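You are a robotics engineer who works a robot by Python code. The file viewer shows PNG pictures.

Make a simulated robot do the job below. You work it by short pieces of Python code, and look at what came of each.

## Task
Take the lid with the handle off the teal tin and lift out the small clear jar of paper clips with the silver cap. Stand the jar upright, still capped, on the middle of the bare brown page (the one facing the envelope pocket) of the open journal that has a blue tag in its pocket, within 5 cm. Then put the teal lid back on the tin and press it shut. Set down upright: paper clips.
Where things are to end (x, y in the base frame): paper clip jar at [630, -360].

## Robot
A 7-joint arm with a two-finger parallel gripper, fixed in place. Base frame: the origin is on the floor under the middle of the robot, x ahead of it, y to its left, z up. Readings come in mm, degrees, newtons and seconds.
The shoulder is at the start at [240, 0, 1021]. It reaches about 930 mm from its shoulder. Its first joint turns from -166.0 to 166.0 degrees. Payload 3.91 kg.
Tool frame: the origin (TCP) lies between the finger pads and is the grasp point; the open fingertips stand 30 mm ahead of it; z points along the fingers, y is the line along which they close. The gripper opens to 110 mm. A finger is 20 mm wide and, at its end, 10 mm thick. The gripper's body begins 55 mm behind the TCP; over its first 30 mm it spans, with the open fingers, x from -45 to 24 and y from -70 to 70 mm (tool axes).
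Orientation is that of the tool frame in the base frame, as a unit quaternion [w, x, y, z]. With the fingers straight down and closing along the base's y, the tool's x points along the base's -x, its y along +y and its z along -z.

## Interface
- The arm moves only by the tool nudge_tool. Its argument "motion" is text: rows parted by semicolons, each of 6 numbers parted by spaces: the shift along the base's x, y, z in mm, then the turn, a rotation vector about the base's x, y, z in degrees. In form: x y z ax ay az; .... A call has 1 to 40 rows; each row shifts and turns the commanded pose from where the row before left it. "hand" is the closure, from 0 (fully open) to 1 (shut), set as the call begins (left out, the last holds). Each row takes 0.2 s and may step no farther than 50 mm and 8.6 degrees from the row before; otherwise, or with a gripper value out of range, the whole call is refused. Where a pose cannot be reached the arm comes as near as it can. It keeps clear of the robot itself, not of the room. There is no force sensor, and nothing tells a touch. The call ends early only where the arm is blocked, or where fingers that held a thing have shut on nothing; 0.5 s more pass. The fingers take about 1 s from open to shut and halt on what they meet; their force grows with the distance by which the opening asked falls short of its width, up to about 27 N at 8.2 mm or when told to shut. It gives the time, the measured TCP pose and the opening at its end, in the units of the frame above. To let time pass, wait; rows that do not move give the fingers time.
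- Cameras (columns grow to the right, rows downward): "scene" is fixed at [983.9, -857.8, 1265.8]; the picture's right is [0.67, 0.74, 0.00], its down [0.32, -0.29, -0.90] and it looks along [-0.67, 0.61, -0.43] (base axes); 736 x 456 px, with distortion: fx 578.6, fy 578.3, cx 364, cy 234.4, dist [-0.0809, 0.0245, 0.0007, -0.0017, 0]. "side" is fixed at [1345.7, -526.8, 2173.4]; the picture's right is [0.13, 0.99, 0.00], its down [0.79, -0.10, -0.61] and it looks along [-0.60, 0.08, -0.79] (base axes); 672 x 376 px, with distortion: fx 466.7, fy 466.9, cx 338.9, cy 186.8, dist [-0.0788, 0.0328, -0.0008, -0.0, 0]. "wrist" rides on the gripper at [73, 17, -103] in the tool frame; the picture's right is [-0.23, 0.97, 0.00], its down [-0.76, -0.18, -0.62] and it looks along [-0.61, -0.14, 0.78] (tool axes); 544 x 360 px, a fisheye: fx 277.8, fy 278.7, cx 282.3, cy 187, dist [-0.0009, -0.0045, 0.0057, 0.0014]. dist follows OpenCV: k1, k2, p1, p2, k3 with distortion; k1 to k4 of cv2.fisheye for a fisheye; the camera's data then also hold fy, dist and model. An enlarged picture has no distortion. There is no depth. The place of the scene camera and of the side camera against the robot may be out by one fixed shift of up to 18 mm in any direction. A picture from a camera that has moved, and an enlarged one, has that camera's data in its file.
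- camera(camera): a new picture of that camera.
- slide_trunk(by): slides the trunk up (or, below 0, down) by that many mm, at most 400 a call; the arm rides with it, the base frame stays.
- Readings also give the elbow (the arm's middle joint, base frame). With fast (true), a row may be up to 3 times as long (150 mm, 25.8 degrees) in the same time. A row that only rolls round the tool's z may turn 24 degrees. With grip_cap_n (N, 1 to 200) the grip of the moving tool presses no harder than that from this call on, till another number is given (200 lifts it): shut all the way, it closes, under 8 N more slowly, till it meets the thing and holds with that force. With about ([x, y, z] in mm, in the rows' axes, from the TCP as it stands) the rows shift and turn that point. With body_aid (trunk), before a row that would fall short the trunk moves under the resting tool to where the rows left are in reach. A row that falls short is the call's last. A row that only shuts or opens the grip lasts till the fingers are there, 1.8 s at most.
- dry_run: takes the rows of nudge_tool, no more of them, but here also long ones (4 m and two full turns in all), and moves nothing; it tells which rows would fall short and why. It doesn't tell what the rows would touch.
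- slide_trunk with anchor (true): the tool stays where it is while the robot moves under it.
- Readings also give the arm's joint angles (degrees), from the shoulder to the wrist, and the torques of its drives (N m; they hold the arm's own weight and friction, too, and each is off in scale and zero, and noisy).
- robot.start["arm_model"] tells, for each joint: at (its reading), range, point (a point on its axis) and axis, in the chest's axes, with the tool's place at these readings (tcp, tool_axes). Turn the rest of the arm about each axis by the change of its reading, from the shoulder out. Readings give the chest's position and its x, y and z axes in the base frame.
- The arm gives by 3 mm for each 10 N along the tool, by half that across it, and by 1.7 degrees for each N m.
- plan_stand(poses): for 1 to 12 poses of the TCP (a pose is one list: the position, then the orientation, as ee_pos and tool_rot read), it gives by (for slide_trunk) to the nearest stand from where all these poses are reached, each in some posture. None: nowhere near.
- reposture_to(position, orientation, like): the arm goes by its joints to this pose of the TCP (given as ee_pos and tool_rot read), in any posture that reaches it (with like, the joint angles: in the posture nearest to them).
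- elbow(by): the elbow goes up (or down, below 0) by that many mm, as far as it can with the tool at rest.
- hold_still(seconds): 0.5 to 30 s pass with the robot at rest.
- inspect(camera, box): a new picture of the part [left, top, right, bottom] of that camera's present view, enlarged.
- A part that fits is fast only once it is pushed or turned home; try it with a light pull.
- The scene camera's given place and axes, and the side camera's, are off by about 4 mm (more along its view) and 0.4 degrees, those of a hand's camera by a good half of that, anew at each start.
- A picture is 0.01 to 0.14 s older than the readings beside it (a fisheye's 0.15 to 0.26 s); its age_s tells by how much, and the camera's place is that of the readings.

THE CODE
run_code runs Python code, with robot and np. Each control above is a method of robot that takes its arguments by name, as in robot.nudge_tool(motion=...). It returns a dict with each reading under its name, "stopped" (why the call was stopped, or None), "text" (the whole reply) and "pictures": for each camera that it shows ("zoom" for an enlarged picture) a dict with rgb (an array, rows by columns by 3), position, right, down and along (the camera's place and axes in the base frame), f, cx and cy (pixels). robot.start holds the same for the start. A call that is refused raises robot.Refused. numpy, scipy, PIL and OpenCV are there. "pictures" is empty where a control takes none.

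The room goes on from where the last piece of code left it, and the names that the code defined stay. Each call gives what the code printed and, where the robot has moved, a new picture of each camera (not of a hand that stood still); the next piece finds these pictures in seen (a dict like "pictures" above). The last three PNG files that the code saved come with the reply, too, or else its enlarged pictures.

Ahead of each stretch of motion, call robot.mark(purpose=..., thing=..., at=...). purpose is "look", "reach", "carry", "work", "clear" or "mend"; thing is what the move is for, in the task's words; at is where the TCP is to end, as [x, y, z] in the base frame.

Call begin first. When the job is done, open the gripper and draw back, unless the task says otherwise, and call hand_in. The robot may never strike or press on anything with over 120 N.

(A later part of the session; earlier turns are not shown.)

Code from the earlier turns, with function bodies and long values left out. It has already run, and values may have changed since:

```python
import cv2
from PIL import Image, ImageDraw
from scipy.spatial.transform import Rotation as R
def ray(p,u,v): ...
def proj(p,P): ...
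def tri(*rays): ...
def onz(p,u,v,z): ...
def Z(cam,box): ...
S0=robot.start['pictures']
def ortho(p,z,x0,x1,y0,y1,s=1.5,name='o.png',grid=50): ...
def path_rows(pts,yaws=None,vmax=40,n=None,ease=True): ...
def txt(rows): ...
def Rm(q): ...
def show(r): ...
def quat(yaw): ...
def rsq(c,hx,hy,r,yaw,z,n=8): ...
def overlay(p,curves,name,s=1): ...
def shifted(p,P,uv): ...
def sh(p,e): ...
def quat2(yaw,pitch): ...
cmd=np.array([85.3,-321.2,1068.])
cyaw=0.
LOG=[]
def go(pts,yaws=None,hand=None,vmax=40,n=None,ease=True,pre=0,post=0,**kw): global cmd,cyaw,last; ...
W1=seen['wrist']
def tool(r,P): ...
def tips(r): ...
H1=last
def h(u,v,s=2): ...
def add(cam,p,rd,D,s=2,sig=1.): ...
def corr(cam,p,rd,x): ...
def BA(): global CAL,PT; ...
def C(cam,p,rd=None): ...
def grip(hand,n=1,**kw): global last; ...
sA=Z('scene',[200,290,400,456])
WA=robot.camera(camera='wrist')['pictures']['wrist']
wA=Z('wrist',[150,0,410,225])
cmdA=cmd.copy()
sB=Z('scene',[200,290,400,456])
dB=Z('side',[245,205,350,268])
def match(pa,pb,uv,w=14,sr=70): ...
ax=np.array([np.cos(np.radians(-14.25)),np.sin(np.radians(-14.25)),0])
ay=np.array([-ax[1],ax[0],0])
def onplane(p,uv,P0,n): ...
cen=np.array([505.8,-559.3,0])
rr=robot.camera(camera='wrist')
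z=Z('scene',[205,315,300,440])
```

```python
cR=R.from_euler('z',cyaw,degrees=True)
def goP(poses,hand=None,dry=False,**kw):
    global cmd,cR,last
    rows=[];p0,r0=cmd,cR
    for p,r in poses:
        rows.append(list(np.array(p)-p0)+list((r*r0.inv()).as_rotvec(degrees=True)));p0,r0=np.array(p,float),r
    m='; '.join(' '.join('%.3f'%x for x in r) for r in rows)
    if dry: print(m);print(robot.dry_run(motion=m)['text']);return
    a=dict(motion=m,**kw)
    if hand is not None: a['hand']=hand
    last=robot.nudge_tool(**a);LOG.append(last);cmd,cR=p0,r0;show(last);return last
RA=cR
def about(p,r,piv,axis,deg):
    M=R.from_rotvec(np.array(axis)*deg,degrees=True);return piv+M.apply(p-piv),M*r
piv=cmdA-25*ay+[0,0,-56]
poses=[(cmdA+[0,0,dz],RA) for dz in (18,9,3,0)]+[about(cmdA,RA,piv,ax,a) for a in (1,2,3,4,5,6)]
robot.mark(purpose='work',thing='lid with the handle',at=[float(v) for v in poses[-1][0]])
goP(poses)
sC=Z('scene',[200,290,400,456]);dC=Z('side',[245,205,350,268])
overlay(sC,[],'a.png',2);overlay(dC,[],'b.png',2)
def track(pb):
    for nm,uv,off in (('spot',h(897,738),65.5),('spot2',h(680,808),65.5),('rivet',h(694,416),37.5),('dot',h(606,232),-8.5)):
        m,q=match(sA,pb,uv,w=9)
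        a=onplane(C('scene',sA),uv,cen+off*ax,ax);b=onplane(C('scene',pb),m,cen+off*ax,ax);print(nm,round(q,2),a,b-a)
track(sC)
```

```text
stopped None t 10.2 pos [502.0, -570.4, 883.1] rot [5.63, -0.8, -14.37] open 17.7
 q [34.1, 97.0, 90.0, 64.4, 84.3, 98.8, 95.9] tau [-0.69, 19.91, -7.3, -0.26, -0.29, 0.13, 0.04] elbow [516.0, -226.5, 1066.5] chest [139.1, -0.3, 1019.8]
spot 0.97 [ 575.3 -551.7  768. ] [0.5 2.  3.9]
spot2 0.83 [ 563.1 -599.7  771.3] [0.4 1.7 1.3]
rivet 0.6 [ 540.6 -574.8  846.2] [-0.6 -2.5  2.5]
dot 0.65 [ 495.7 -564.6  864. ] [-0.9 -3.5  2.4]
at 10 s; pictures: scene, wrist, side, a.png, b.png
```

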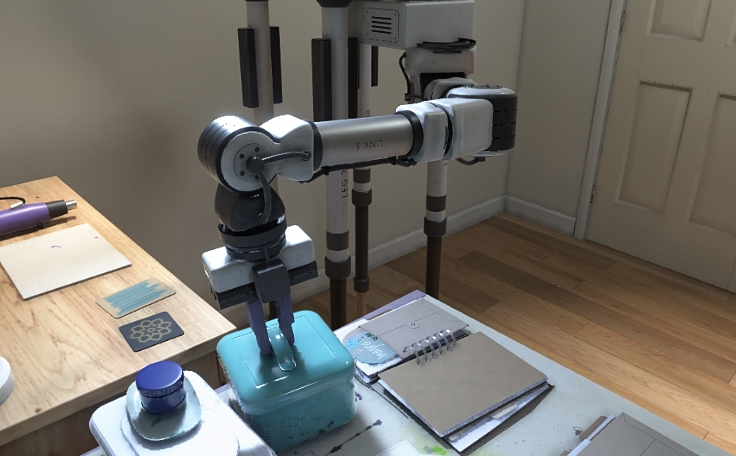

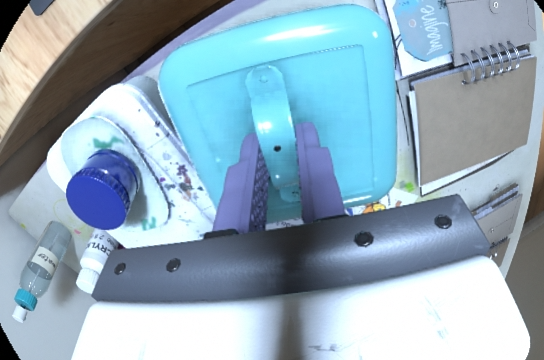

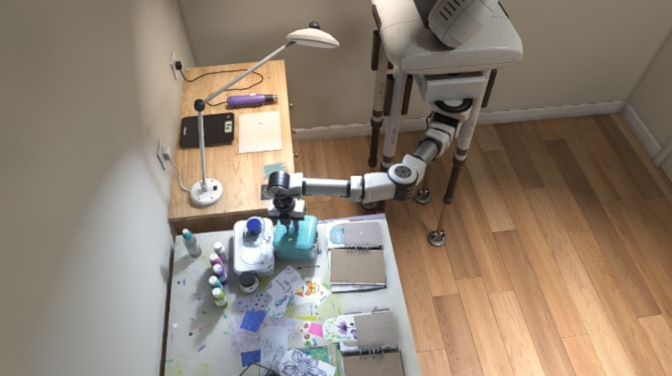

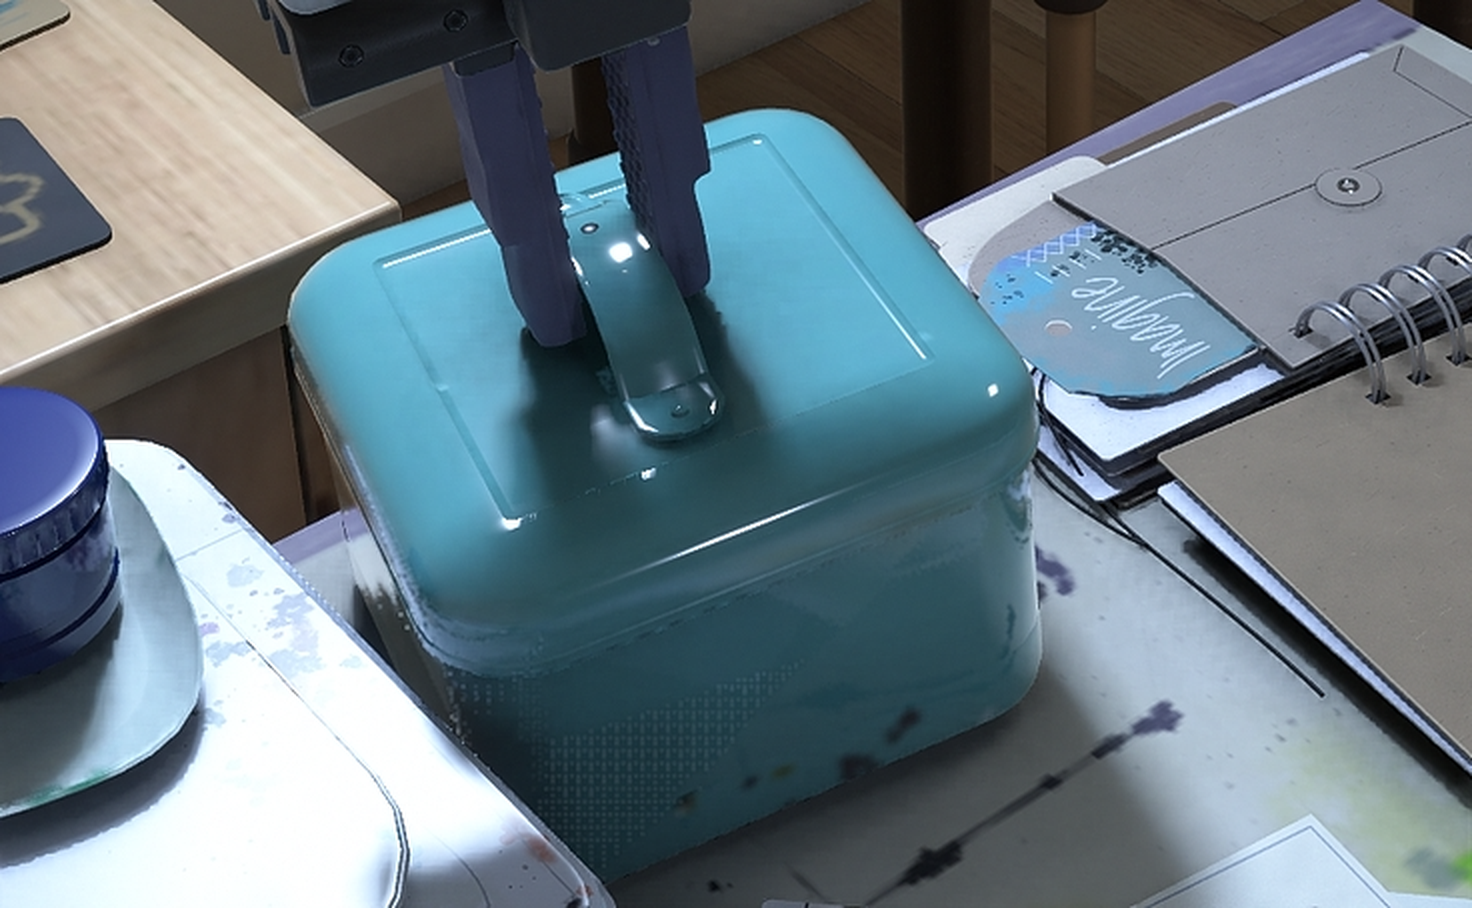

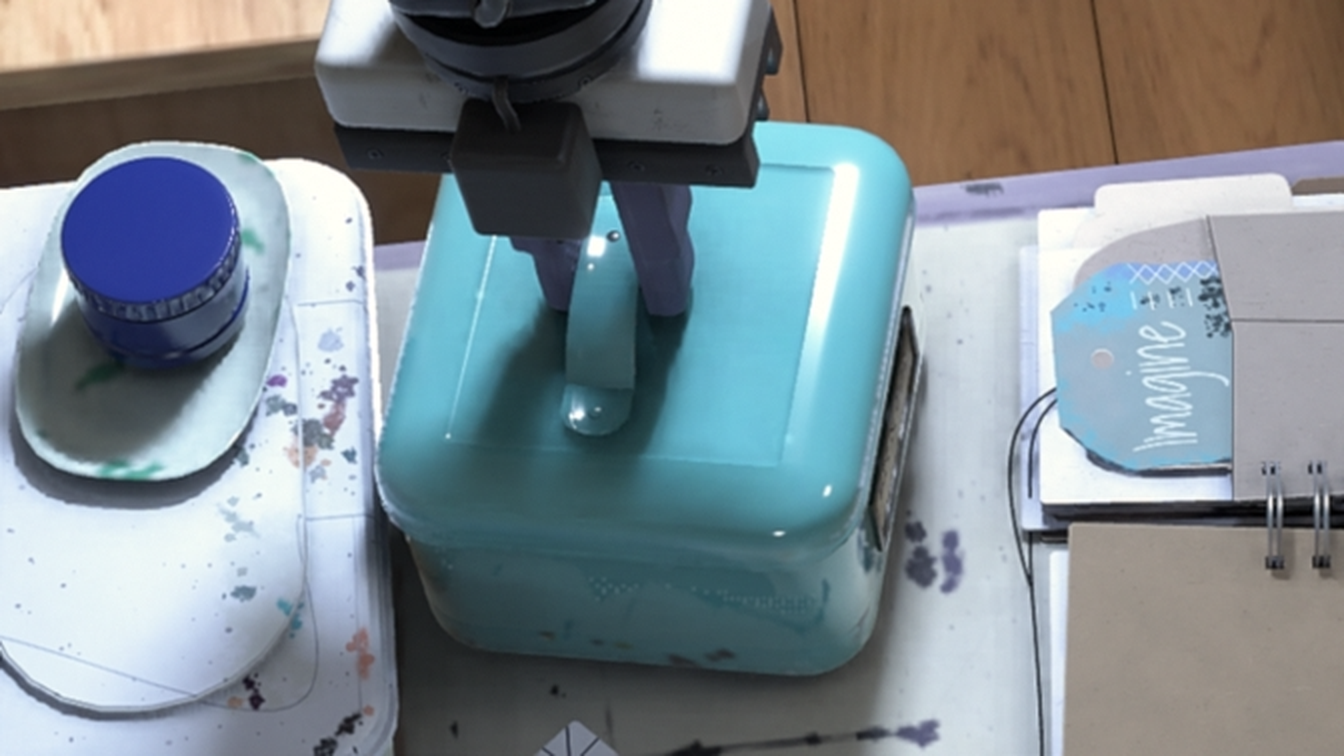

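```python
poses=[about(cmdA,RA,piv,ax,a) for a in (4,1.5,0)]+[(cmdA,RA),(cmdA+[0,0,149.5],RA)]
robot.mark(purpose='work',thing='lid with the handle',at=[float(v) for v in poses[-1][0]])
r=goP(poses,fast=True);print(r['text'])
sD=Z('scene',[170,200,430,456]);dD=Z('side',[245,175,350,268])
overlay(sD,[],'a.png',2);overlay(dD,[],'b.png',2)
```

```text
stopped None t 11.6 pos [504.7, -563.6, 1025.3] rot [0.0, -0.23, -14.36] open 17.7
 q [32.9, 107.3, 82.2, 60.7, 78.5, 105.0, 98.1] tau [-1.08, 19.77, -7.77, -0.36, -0.28, -0.02, 0.01] elbow [508.6, -215.1, 1132.0] chest [141.3, -0.7, 1020.5]
time: 11.6
ee_pos: [504.7, -563.6, 1025.3]
tool_rot: [0.002, 0.125, 0.992, 0.0]
opening: 17.7
joint angles: [32.9, 107.3, 82.2, 60.7, 78.5, 105.0, 98.1]
joint torques: [-1.08, 19.77, -7.77, -0.36, -0.28, -0.02, 0.01]
elbow: [508.6, -215.1, 1132.0]
joints allow a turn about the tool's z of: [70.0, -270.0]
trunk travel left (down, up): [-536.0, 146.0]
chest position: [141.3, -0.7, 1020.5]
chest axes: [[1.0, 0.0001, -0.0008], [-0.0001, 1.0, 0.0006], [0.0008, -0.0006, 1.0]]
at 12 s; pictures: scene, wrist, side, a.png, b.png
```

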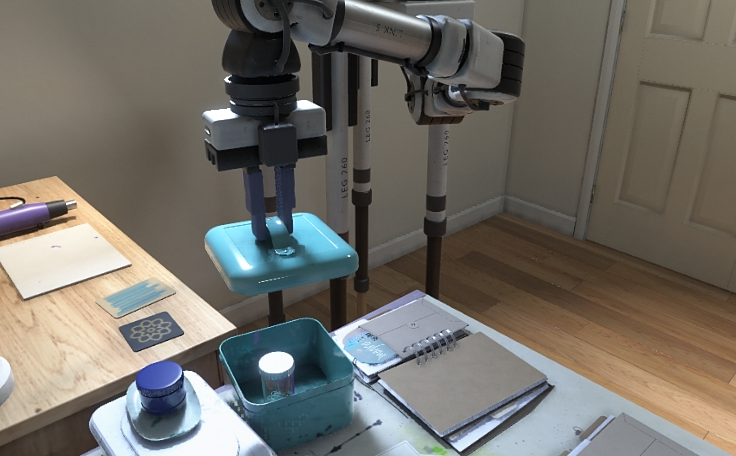

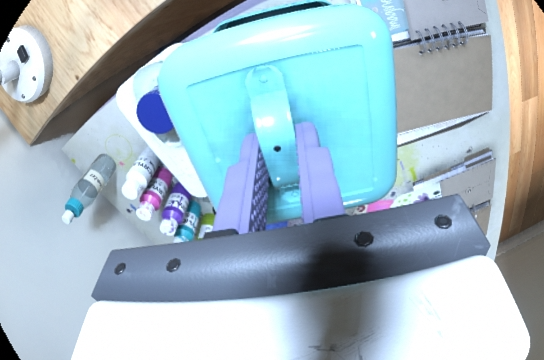

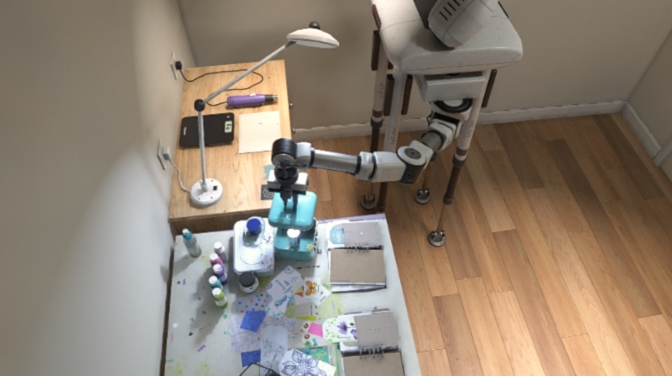

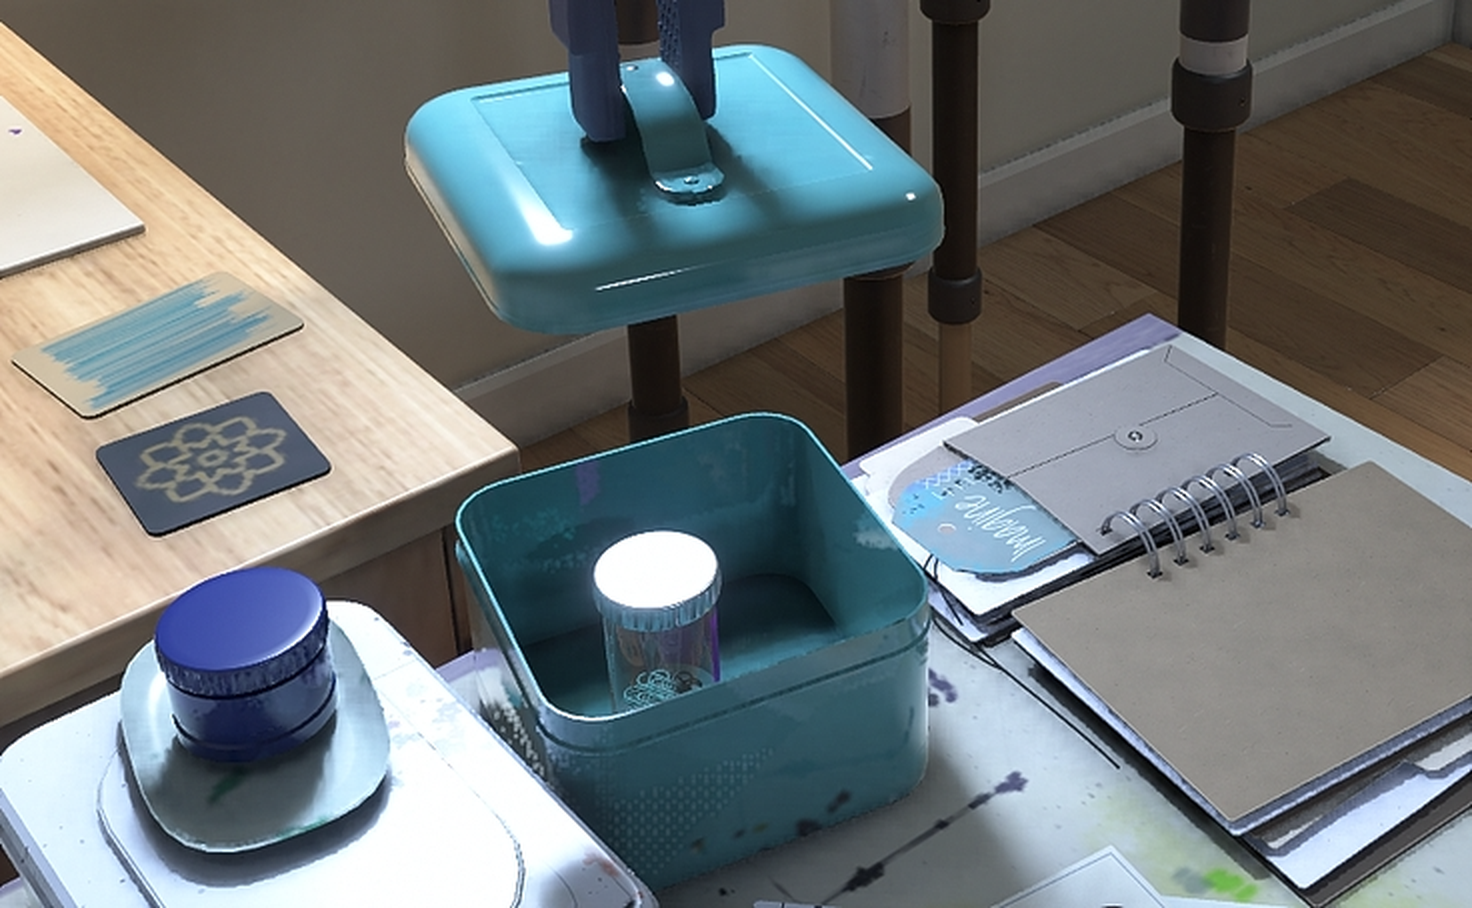

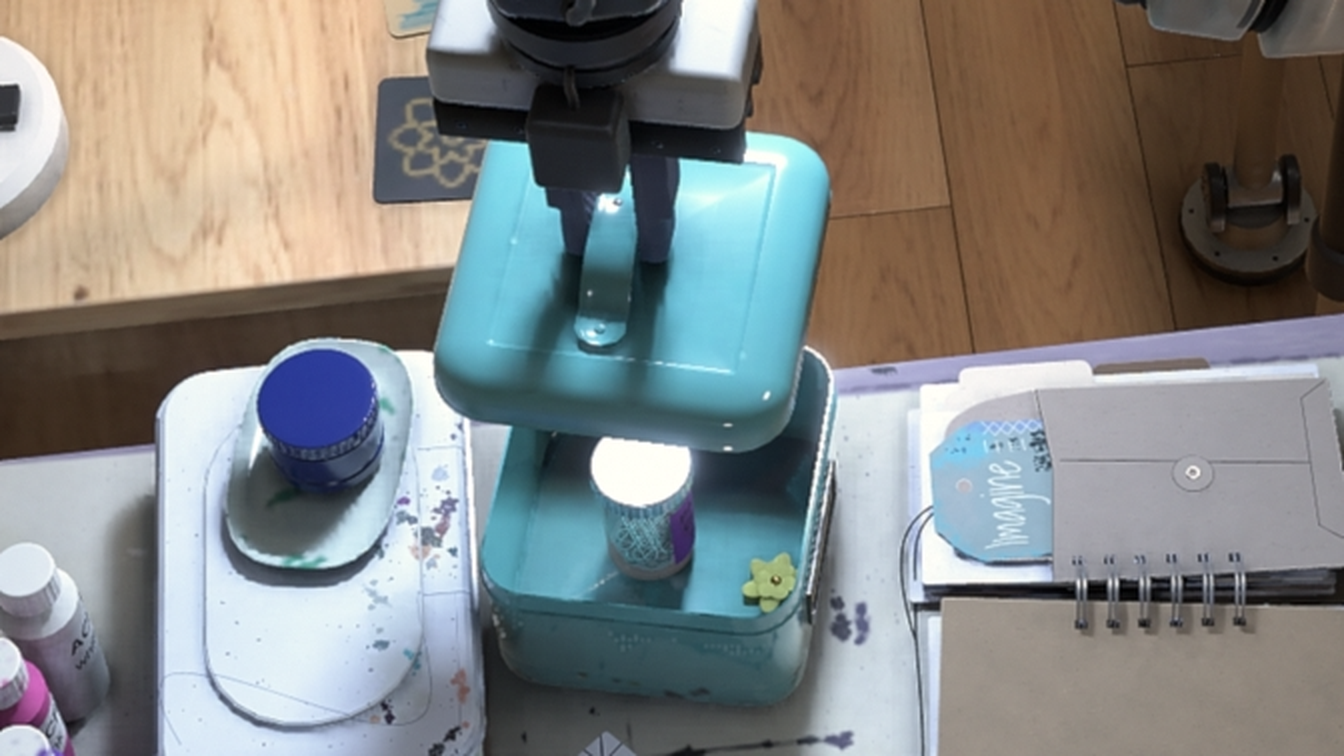

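```python
def cam_axes(p): return np.stack([p['right'],p['down'],p['along']],1)
CAMR=Rm(H1['tool_rot']).as_matrix().T@cam_axes(W1);CAMP=Rm(H1['tool_rot']).inv().apply(W1['position']-H1['ee_pos'])
CAMR0=Rm(robot.start['tool_rot']).as_matrix().T@cam_axes(S0['wrist']);CAMP0=Rm(robot.start['tool_rot']).inv().apply(S0['wrist']['position']-robot.start['ee_pos'])
print(CAMP,CAMP0,R.from_matrix(CAMR@CAMR0.T).as_rotvec(degrees=True))
def rd_of(p):
    M=R.from_matrix(cam_axes(p)@CAMR0.T);q=M.as_quat()
    return {'ee_pos':p['position']-M.apply(CAMP0),'tool_rot':[q[3],q[0],q[1],q[2]],'opening':last['opening']}
now=rd_of(seen['wrist']);print(now,rd_of(WA))
sE=Z('scene',[200,290,400,456]);dE=Z('side',[255,210,335,268]);sL=Z('scene',[190,195,375,305]);wE=Z('wrist',[150,0,410,225])
for uv in (h(897,738),h(850,778),h(680,808)):
    m,q=match(sA,sE,uv,w=9);a=onplane(C('scene',sA),uv,cen+65.5*ax,ax);b=onplane(C('scene',sE),m,cen+65.5*ax,ax);print(round(q,2),b-a)
print('rivet',tri(ray(C('scene',sD),*h(692,181)),ray(C('side',dD),*h(600,329))),'dot',tri(ray(C('scene',sD),*h(631,67)),ray(C('side',dD),*h(618,202))))
print('cap',tri(ray(C('scene',sD),*h(656,570)),ray(C('side',dD),*h(641,465))))
cv=[rsq(cen,65.5,65.5,20,-14.25,831),rsq(cen,66,66,20,-14.25,820),rsq(cen,65.5,65.5,20,-14.25,758)]
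overlay(C('scene',sE),cv,'a.png',2);overlay(C('side',dE),cv,'b.png',2)
cv=[rsq(cen,48,47,1,-14.25,845+149.5),rsq(cen,67.5,67.5,21,-14.25,820+149.5)]
overlay(C('scene',sL),cv,'c.png',2)
```

```text
[  71.9   19.  -102.1] [  72.4   15.9 -103.6] [-0.  -0.2  0.1]
{'ee_pos': array([ 506.8, -562.2, 1025.3]), 'tool_rot': [np.float64(0.0022528793835641806), np.float64(0.1258494236468739), np.float64(0.9920467918370287), np.float64(-9.953939914798722e-05)], 'opening': 17.7} {'ee_pos': array([ 502.6, -561.9,  879.8]), 'tool_rot': [np.float64(0.0010121533804181252), np.float64(0.12396262958836399), np.float64(0.9922862704325447), np.float64(0.0004466790161859464)], 'opening': 17.7}
0.98 [-0.2 -0.8 -1.4]
0.96 [-0.2 -0.9 -1.1]
0.85 [-0.2 -0.7 -0.7]
rivet (array([ 544.6, -574.3,  992.9]), [0.5, 0.5]) dot (array([ 499.4, -563.1, 1010.3]), [0.1, 0.1])
cap (array([ 500. , -569.1,  826. ]), [0.2, 0.2])
at 12 s; pictures: a.png, b.png, c.png
```

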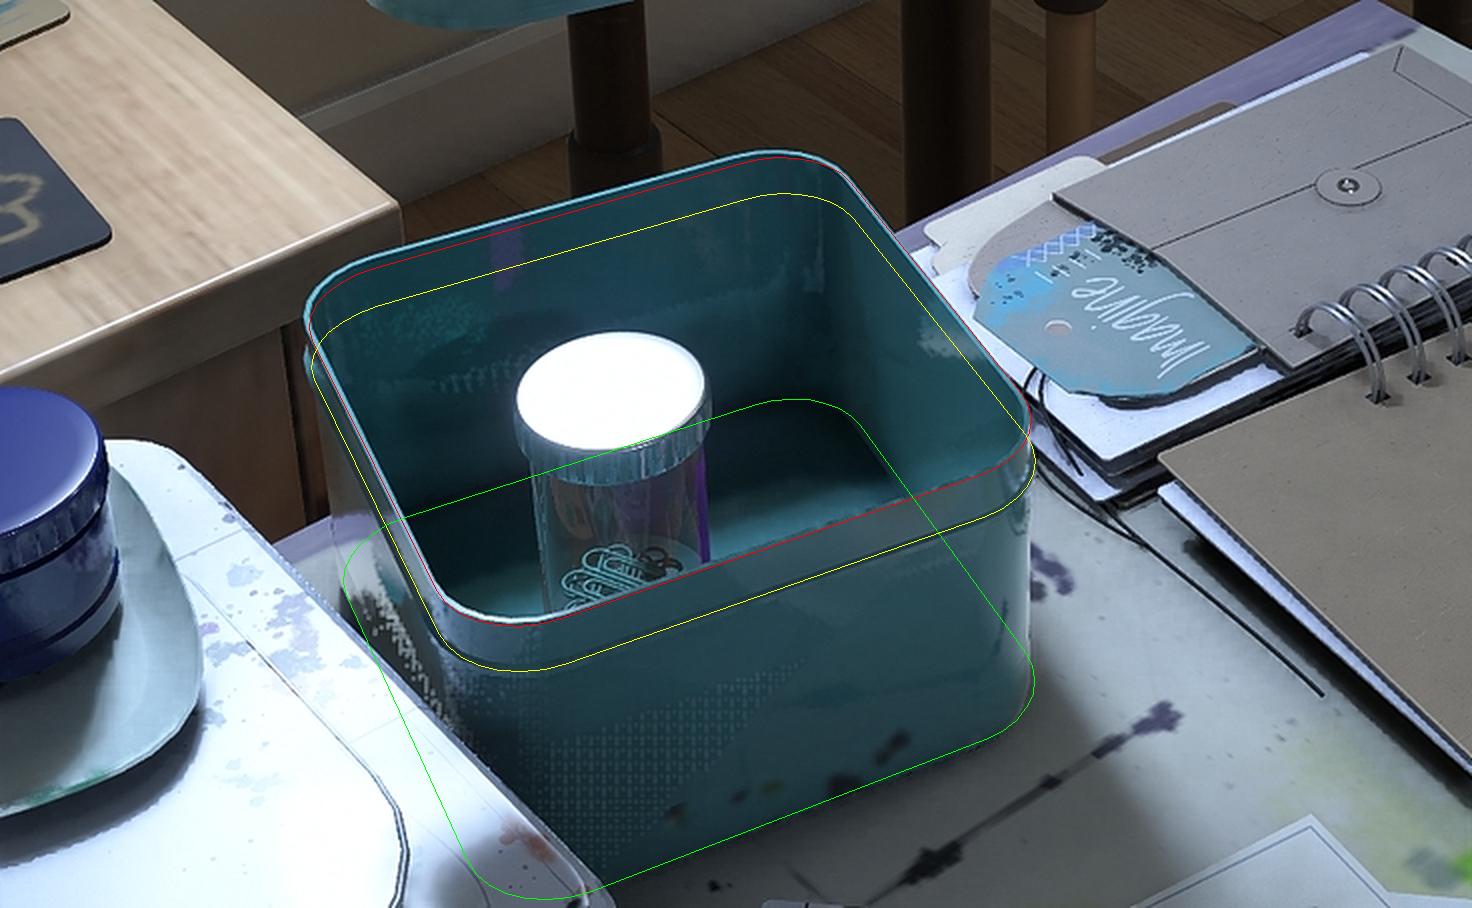

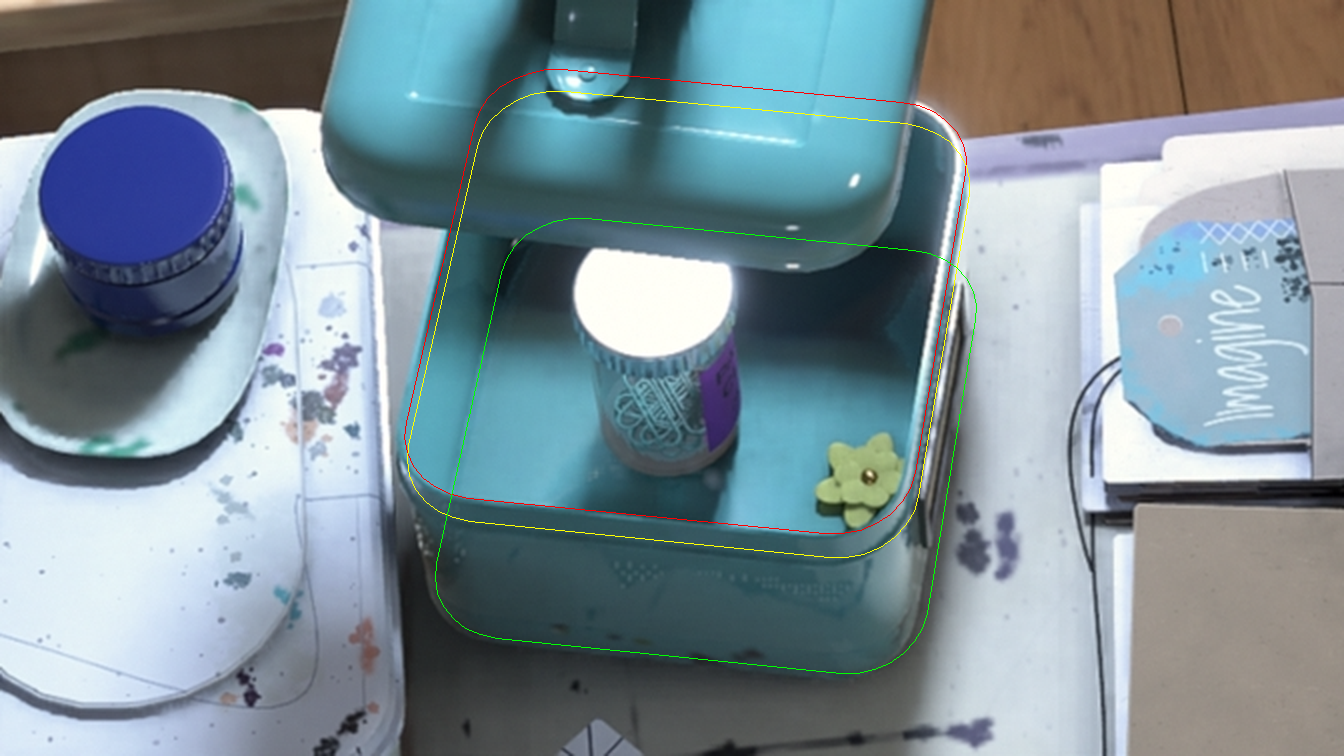

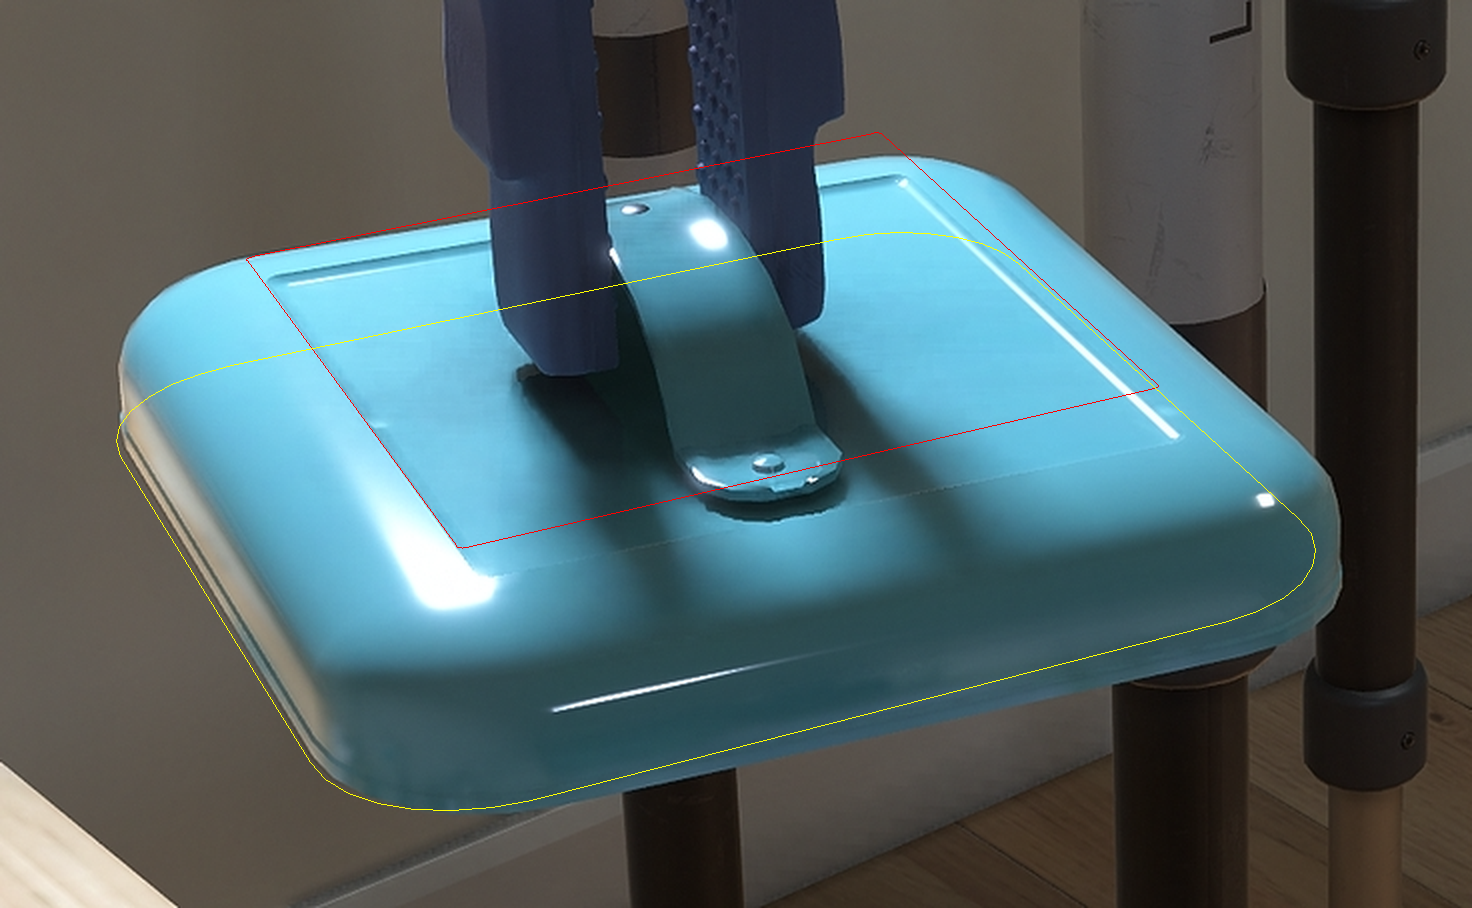

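```python
robot.mark(purpose='carry',thing='lid with the handle',at=[665,-561,817])
def go2(pts,yaws=None,tail=(),head=(),hand=None,vmax=40,dry=False,**kw):
    # smooth path with explicit slow first/last poses
    global cyaw
    st=list(head[-1]) if len(head) else list(cmd)
    ys=[cyaw]+(list(yaws) if yaws is not None else [cyaw]*len(pts))
    rows=np.array(path_rows([st]+[list(p) for p in pts],ys,vmax))
    P=np.array(st)+np.cumsum(rows[:,:3],0);Y=np.cumsum(rows[:,5])
    poses=[(np.array(p,float),cR) for p in head]+[(p,R.from_euler('z',y,degrees=True)*cR) for p,y in zip(P,Y)]
    poses+=[(np.array(p,float),poses[-1][1]) for p in tail]
    r=goP(poses,hand=hand,dry=dry,**kw)
    if not dry: cyaw=ys[-1]
    return r
pts=[[590,-562,965],[655,-561,905],[665,-561,860],[665,-561,826]]
go2(pts,tail=[[665,-561,821],[665,-561,818.5]],vmax=38,dry=True)
go2(pts,tail=[[665,-561,821],[665,-561,818.5]],vmax=38)
dF=Z('side',[255,235,345,310]);sF=Z('scene',[280,340,480,456])
overlay(dF,[],'a.png',2);overlay(sF,[],'b.png',2)
```

```text
9.590 0.010 -6.290 0.000 0.000 0.000; 19.200 0.040 -13.150 0.000 0.000 0.000; 28.000 0.140 -20.550 0.000 0.000 0.000; 27.240 0.190 -21.560 0.000 0.000 0.000; 27.720 0.350 -20.910 0.000 0.000 0.000; 26.840 0.490 -21.990 0.000 0.000 0.000; 17.040 0.180 -29.790 0.000 0.000 0.000; 6.370 0.000 -34.020 0.000 0.000 0.000; 0.000 0.000 -23.280 0.000 0.000 0.000; 0.000 0.000 -11.460 0.000 0.000 0.000; 0.000 0.000 -5.000 0.000 0.000 0.000; 0.000 0.000 -2.500 0.000 0.000 0.000
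every row is in reach
stopped None t 14.4 pos [665.3, -561.7, 818.3] rot [0.0, -0.23, -14.36] open 17.7
 q [34.0, 90.8, 91.6, 37.8, 88.4, 89.6, 122.6] tau [-0.43, 22.3, -5.76, 0.03, -0.18, -0.16, 0.04] elbow [518.5, -227.6, 1025.6] chest [140.3, -0.9, 1020.4]
at 14 s; pictures: scene, wrist, side, a.png, b.png
```

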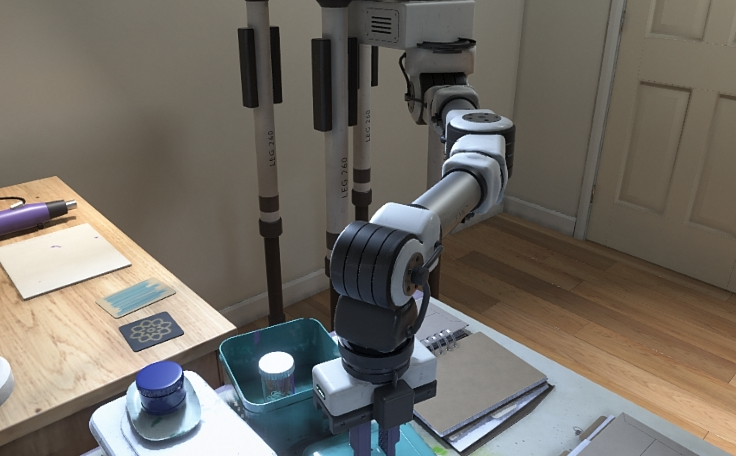

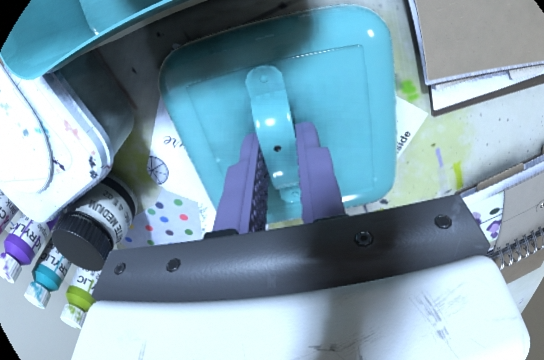

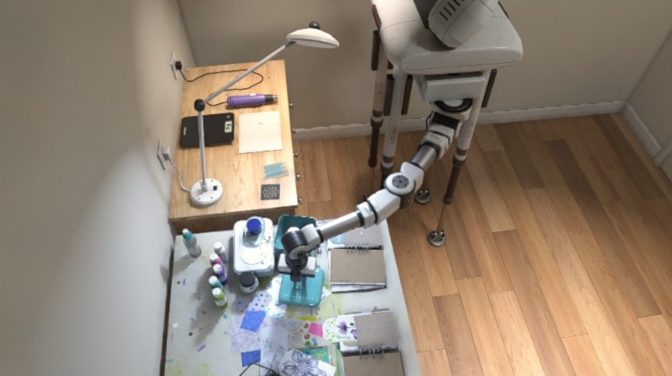

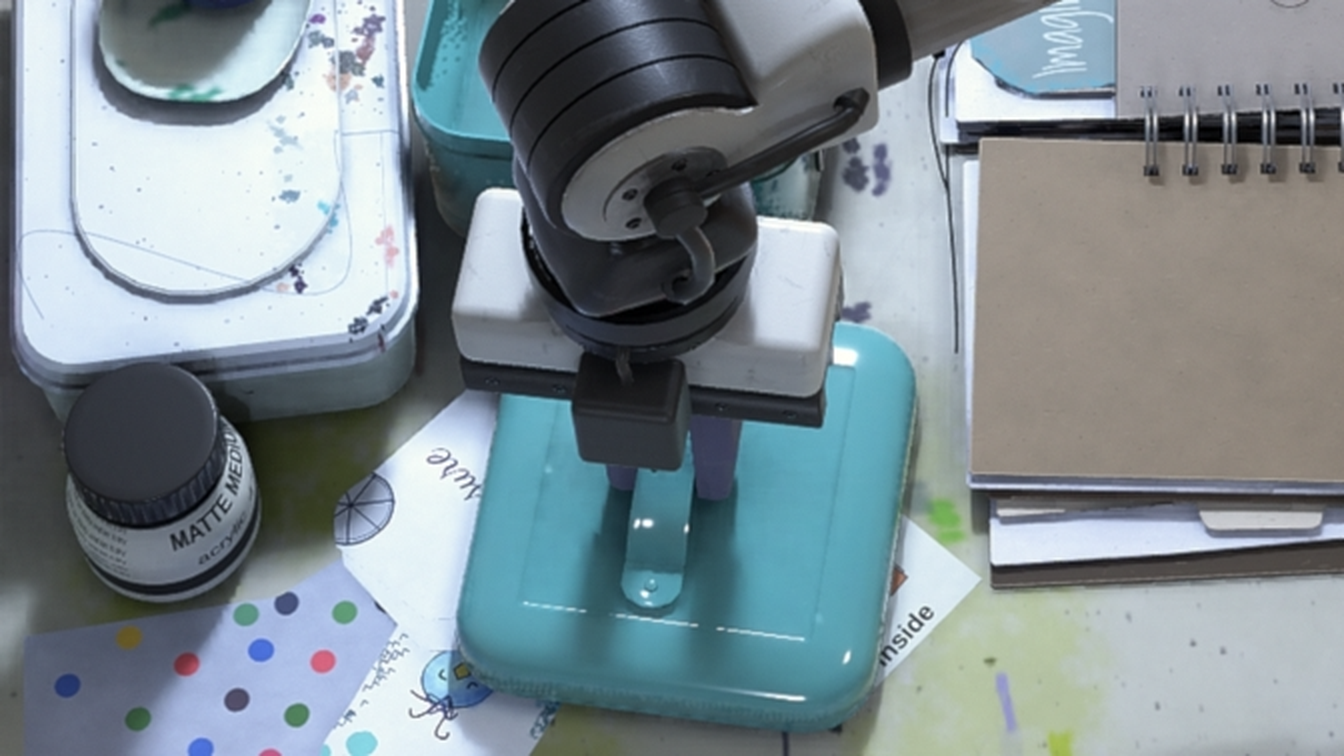

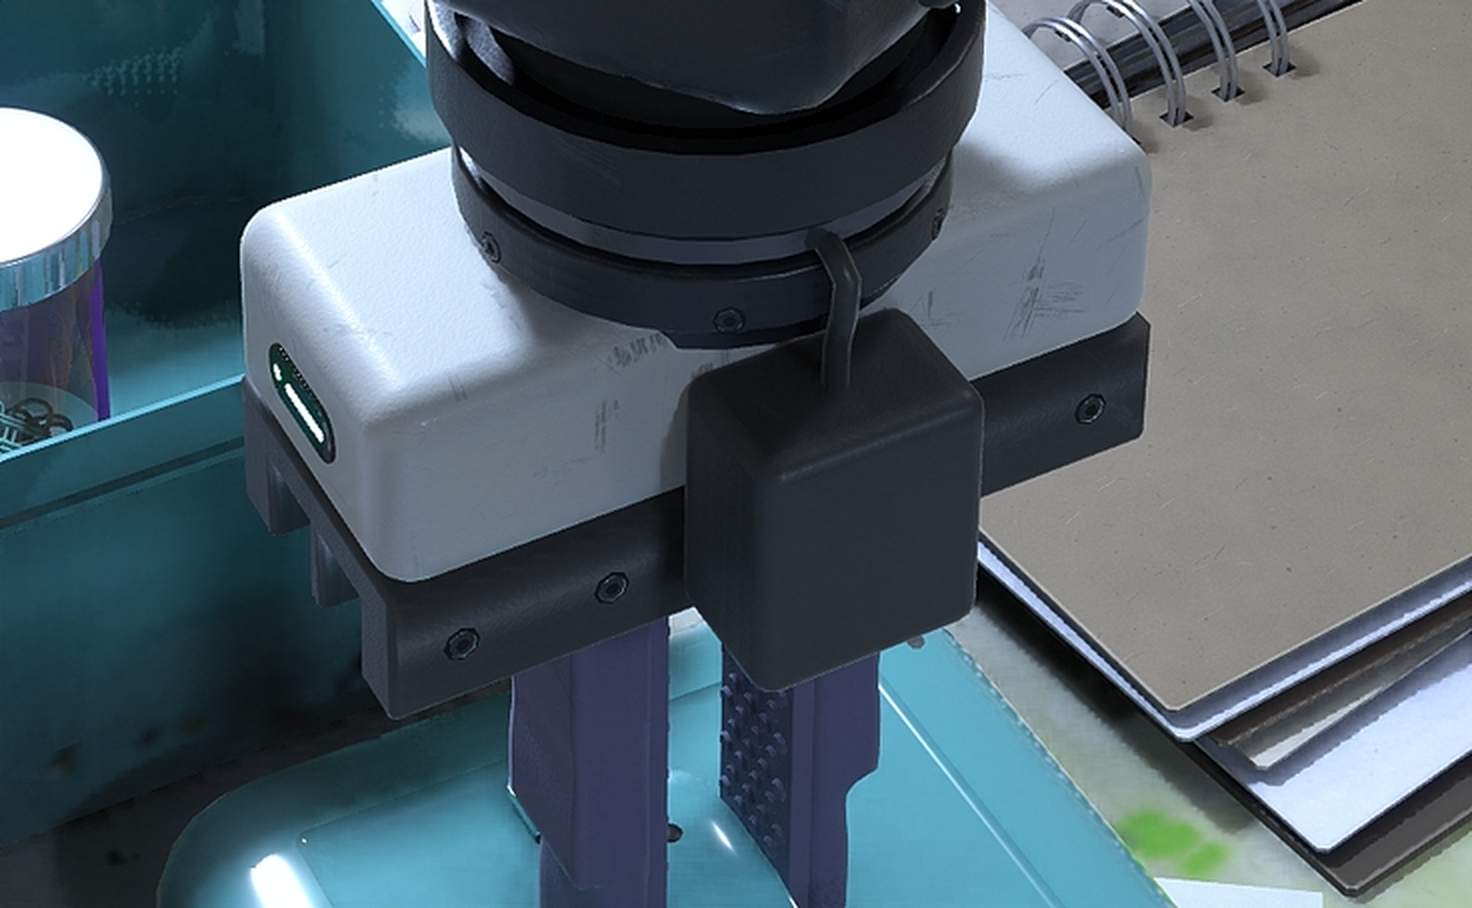

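```python
wF=Z('wrist',[150,0,410,225])
im=np.hstack([wA['rgb'],wE['rgb'],wF['rgb']]);Image.fromarray(im).save('a.png')
print('dot',tri(ray(C('scene',sF),*h(669,832)),ray(C('wrist',seen['wrist']),277,148)))
def circ(c,r,z,n=48):
    a=np.linspace(0,2*np.pi,n);return np.c_[c[0]+r*np.cos(a),c[1]+r*np.sin(a),np.full(n,z)]
J=np.array([500.,-569.1])
cv=[circ(J,21,826),circ(J,22,815.5),circ(J,20,759.5)]
overlay(C('scene',sE),cv,'b.png',2);overlay(C('side',dE),cv,'c.png',2)
```

```text
dot (array([ 658.6, -561.8,  801.7]), [0.6, 0.6])
at 14 s; pictures: a.png, b.png, c.png
```

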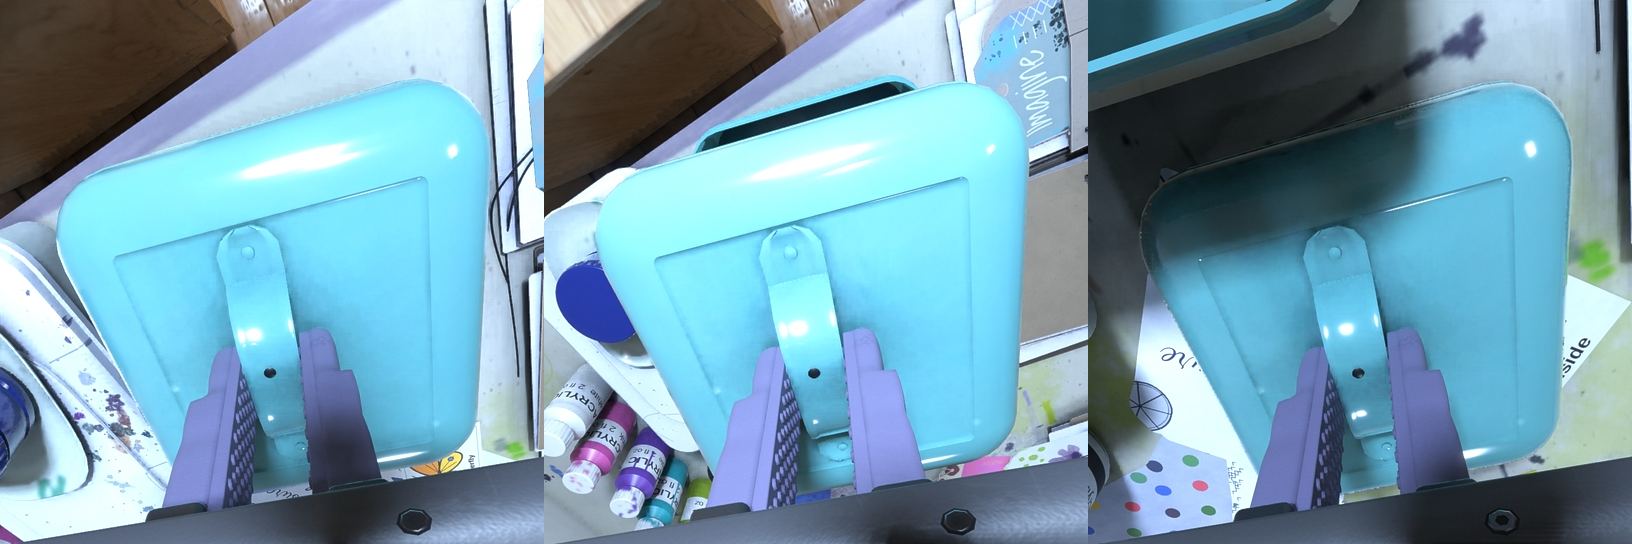

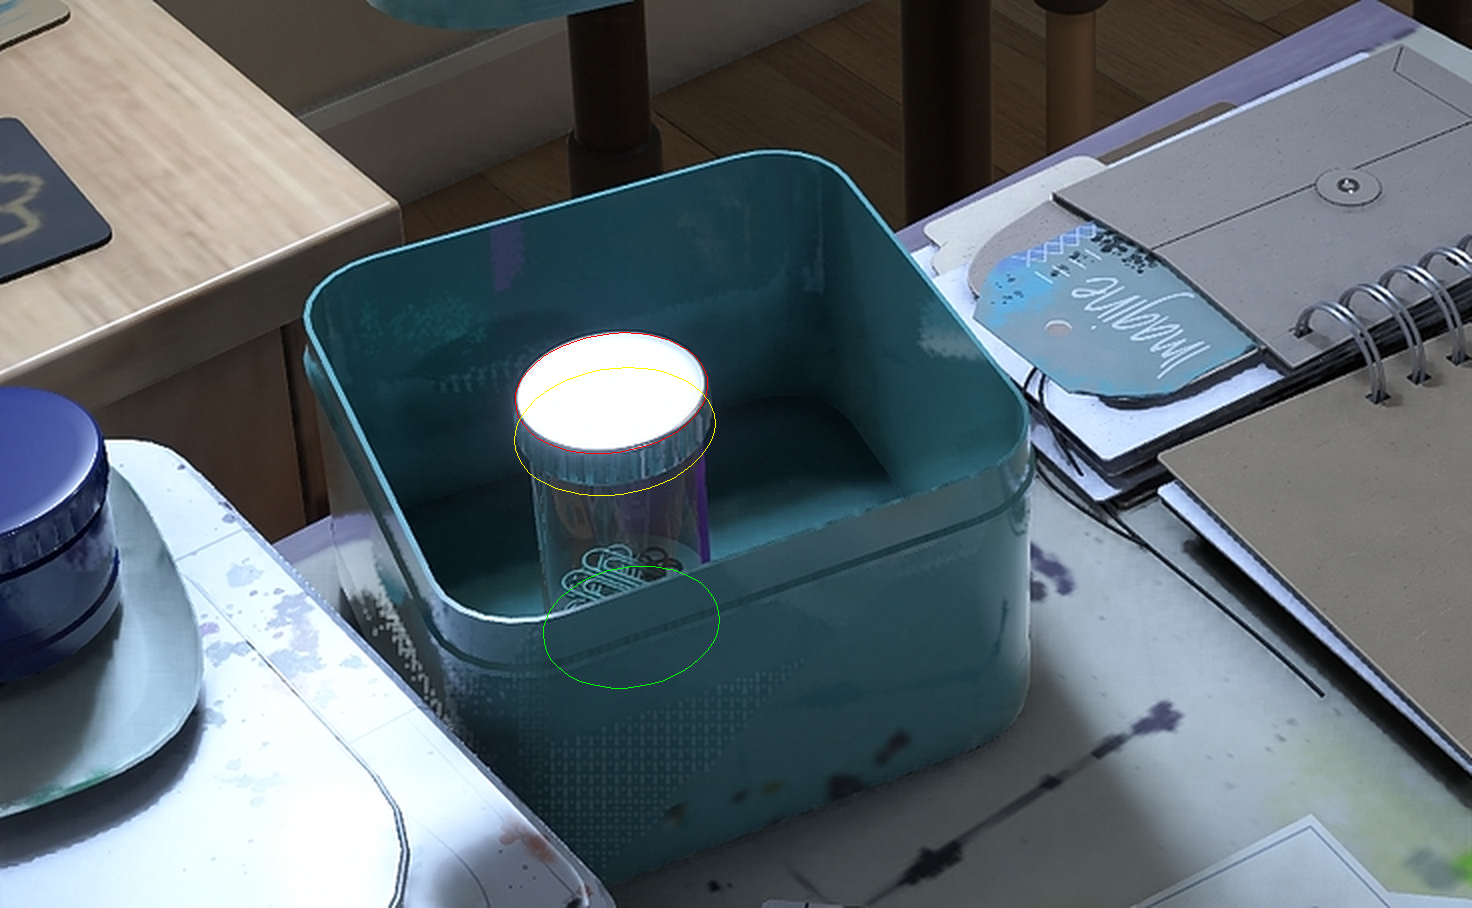

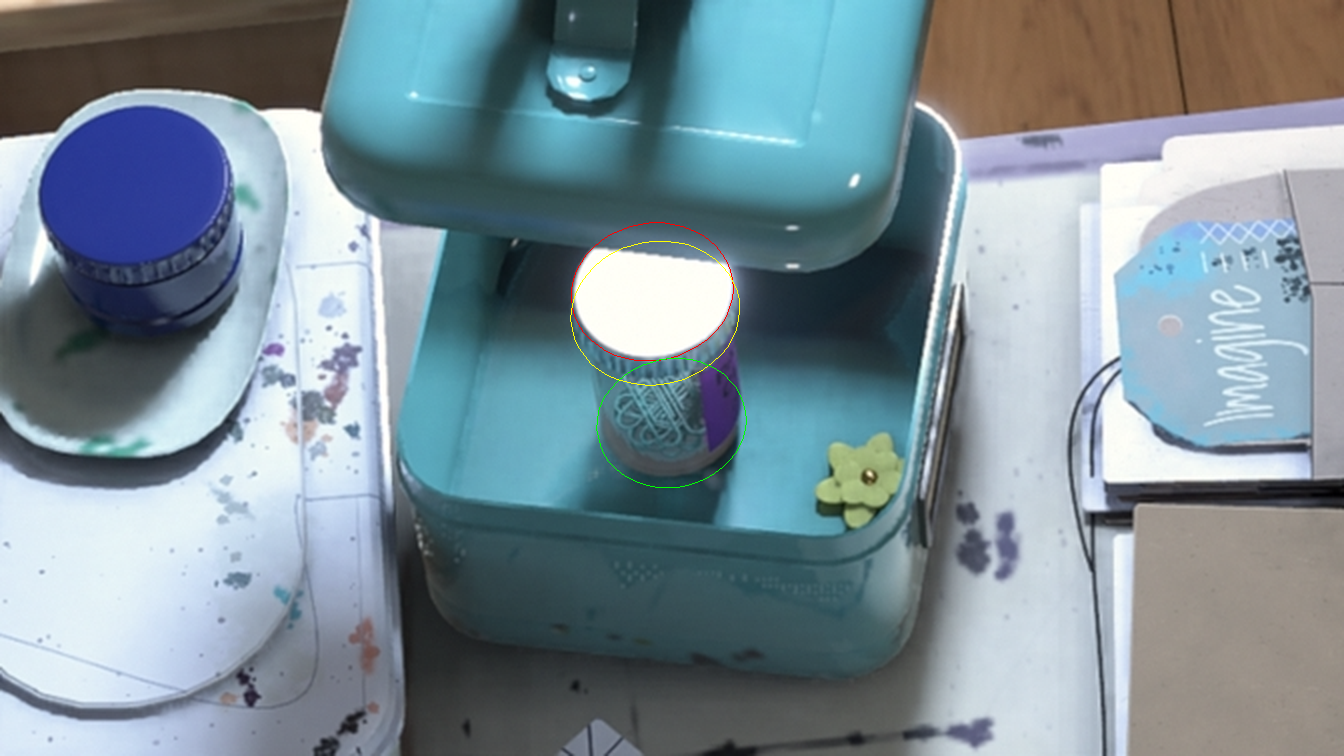

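```python
cmdP=cmd.copy()
robot.mark(purpose='clear',thing='lid with the handle',at=[660,-561,865])
grip(0.42)
robot.mark(purpose='reach',thing='small clear jar of paper clips',at=[500,-567,822])
go2([[660,-561,862],[612,-563,892],[530,-566,893],[501,-567.3,868],[499.8,-567.3,845],[499.8,-567.3,822]],vmax=34)
sG=Z('scene',[200,290,400,456]);WG=robot.camera(camera='wrist')['pictures']['wrist'];RG=last
overlay(sG,[],'a.png',2);overlay(C('wrist',WG),[circ(J,21,826)],'b.png',2)
```

```text
stopped None t 15.4 pos [665.3, -561.8, 818.0] rot [0.0, -0.23, -14.36] open 64.1
 q [34.1, 90.8, 91.6, 37.7, 88.4, 89.6, 122.6] tau [-1.02, 22.29, -5.39, 0.29, -0.18, -0.08, -0.03] elbow [517.6, -231.9, 1026.3] chest [140.3, -0.8, 1020.4]
stopped None t 17.9 pos [498.7, -567.3, 821.8] rot [0.0, -0.23, -14.36] open 64.1
 q [29.6, 91.2, 90.6, 72.0, 88.9, 89.8, 92.8] tau [-1.31, 18.91, -8.13, 0.34, -0.13, -0.21, -0.03] elbow [536.3, -206.8, 1029.0] chest [140.3, -0.8, 1020.4]
at 18 s; pictures: scene, wrist, side, a.png, b.png
```

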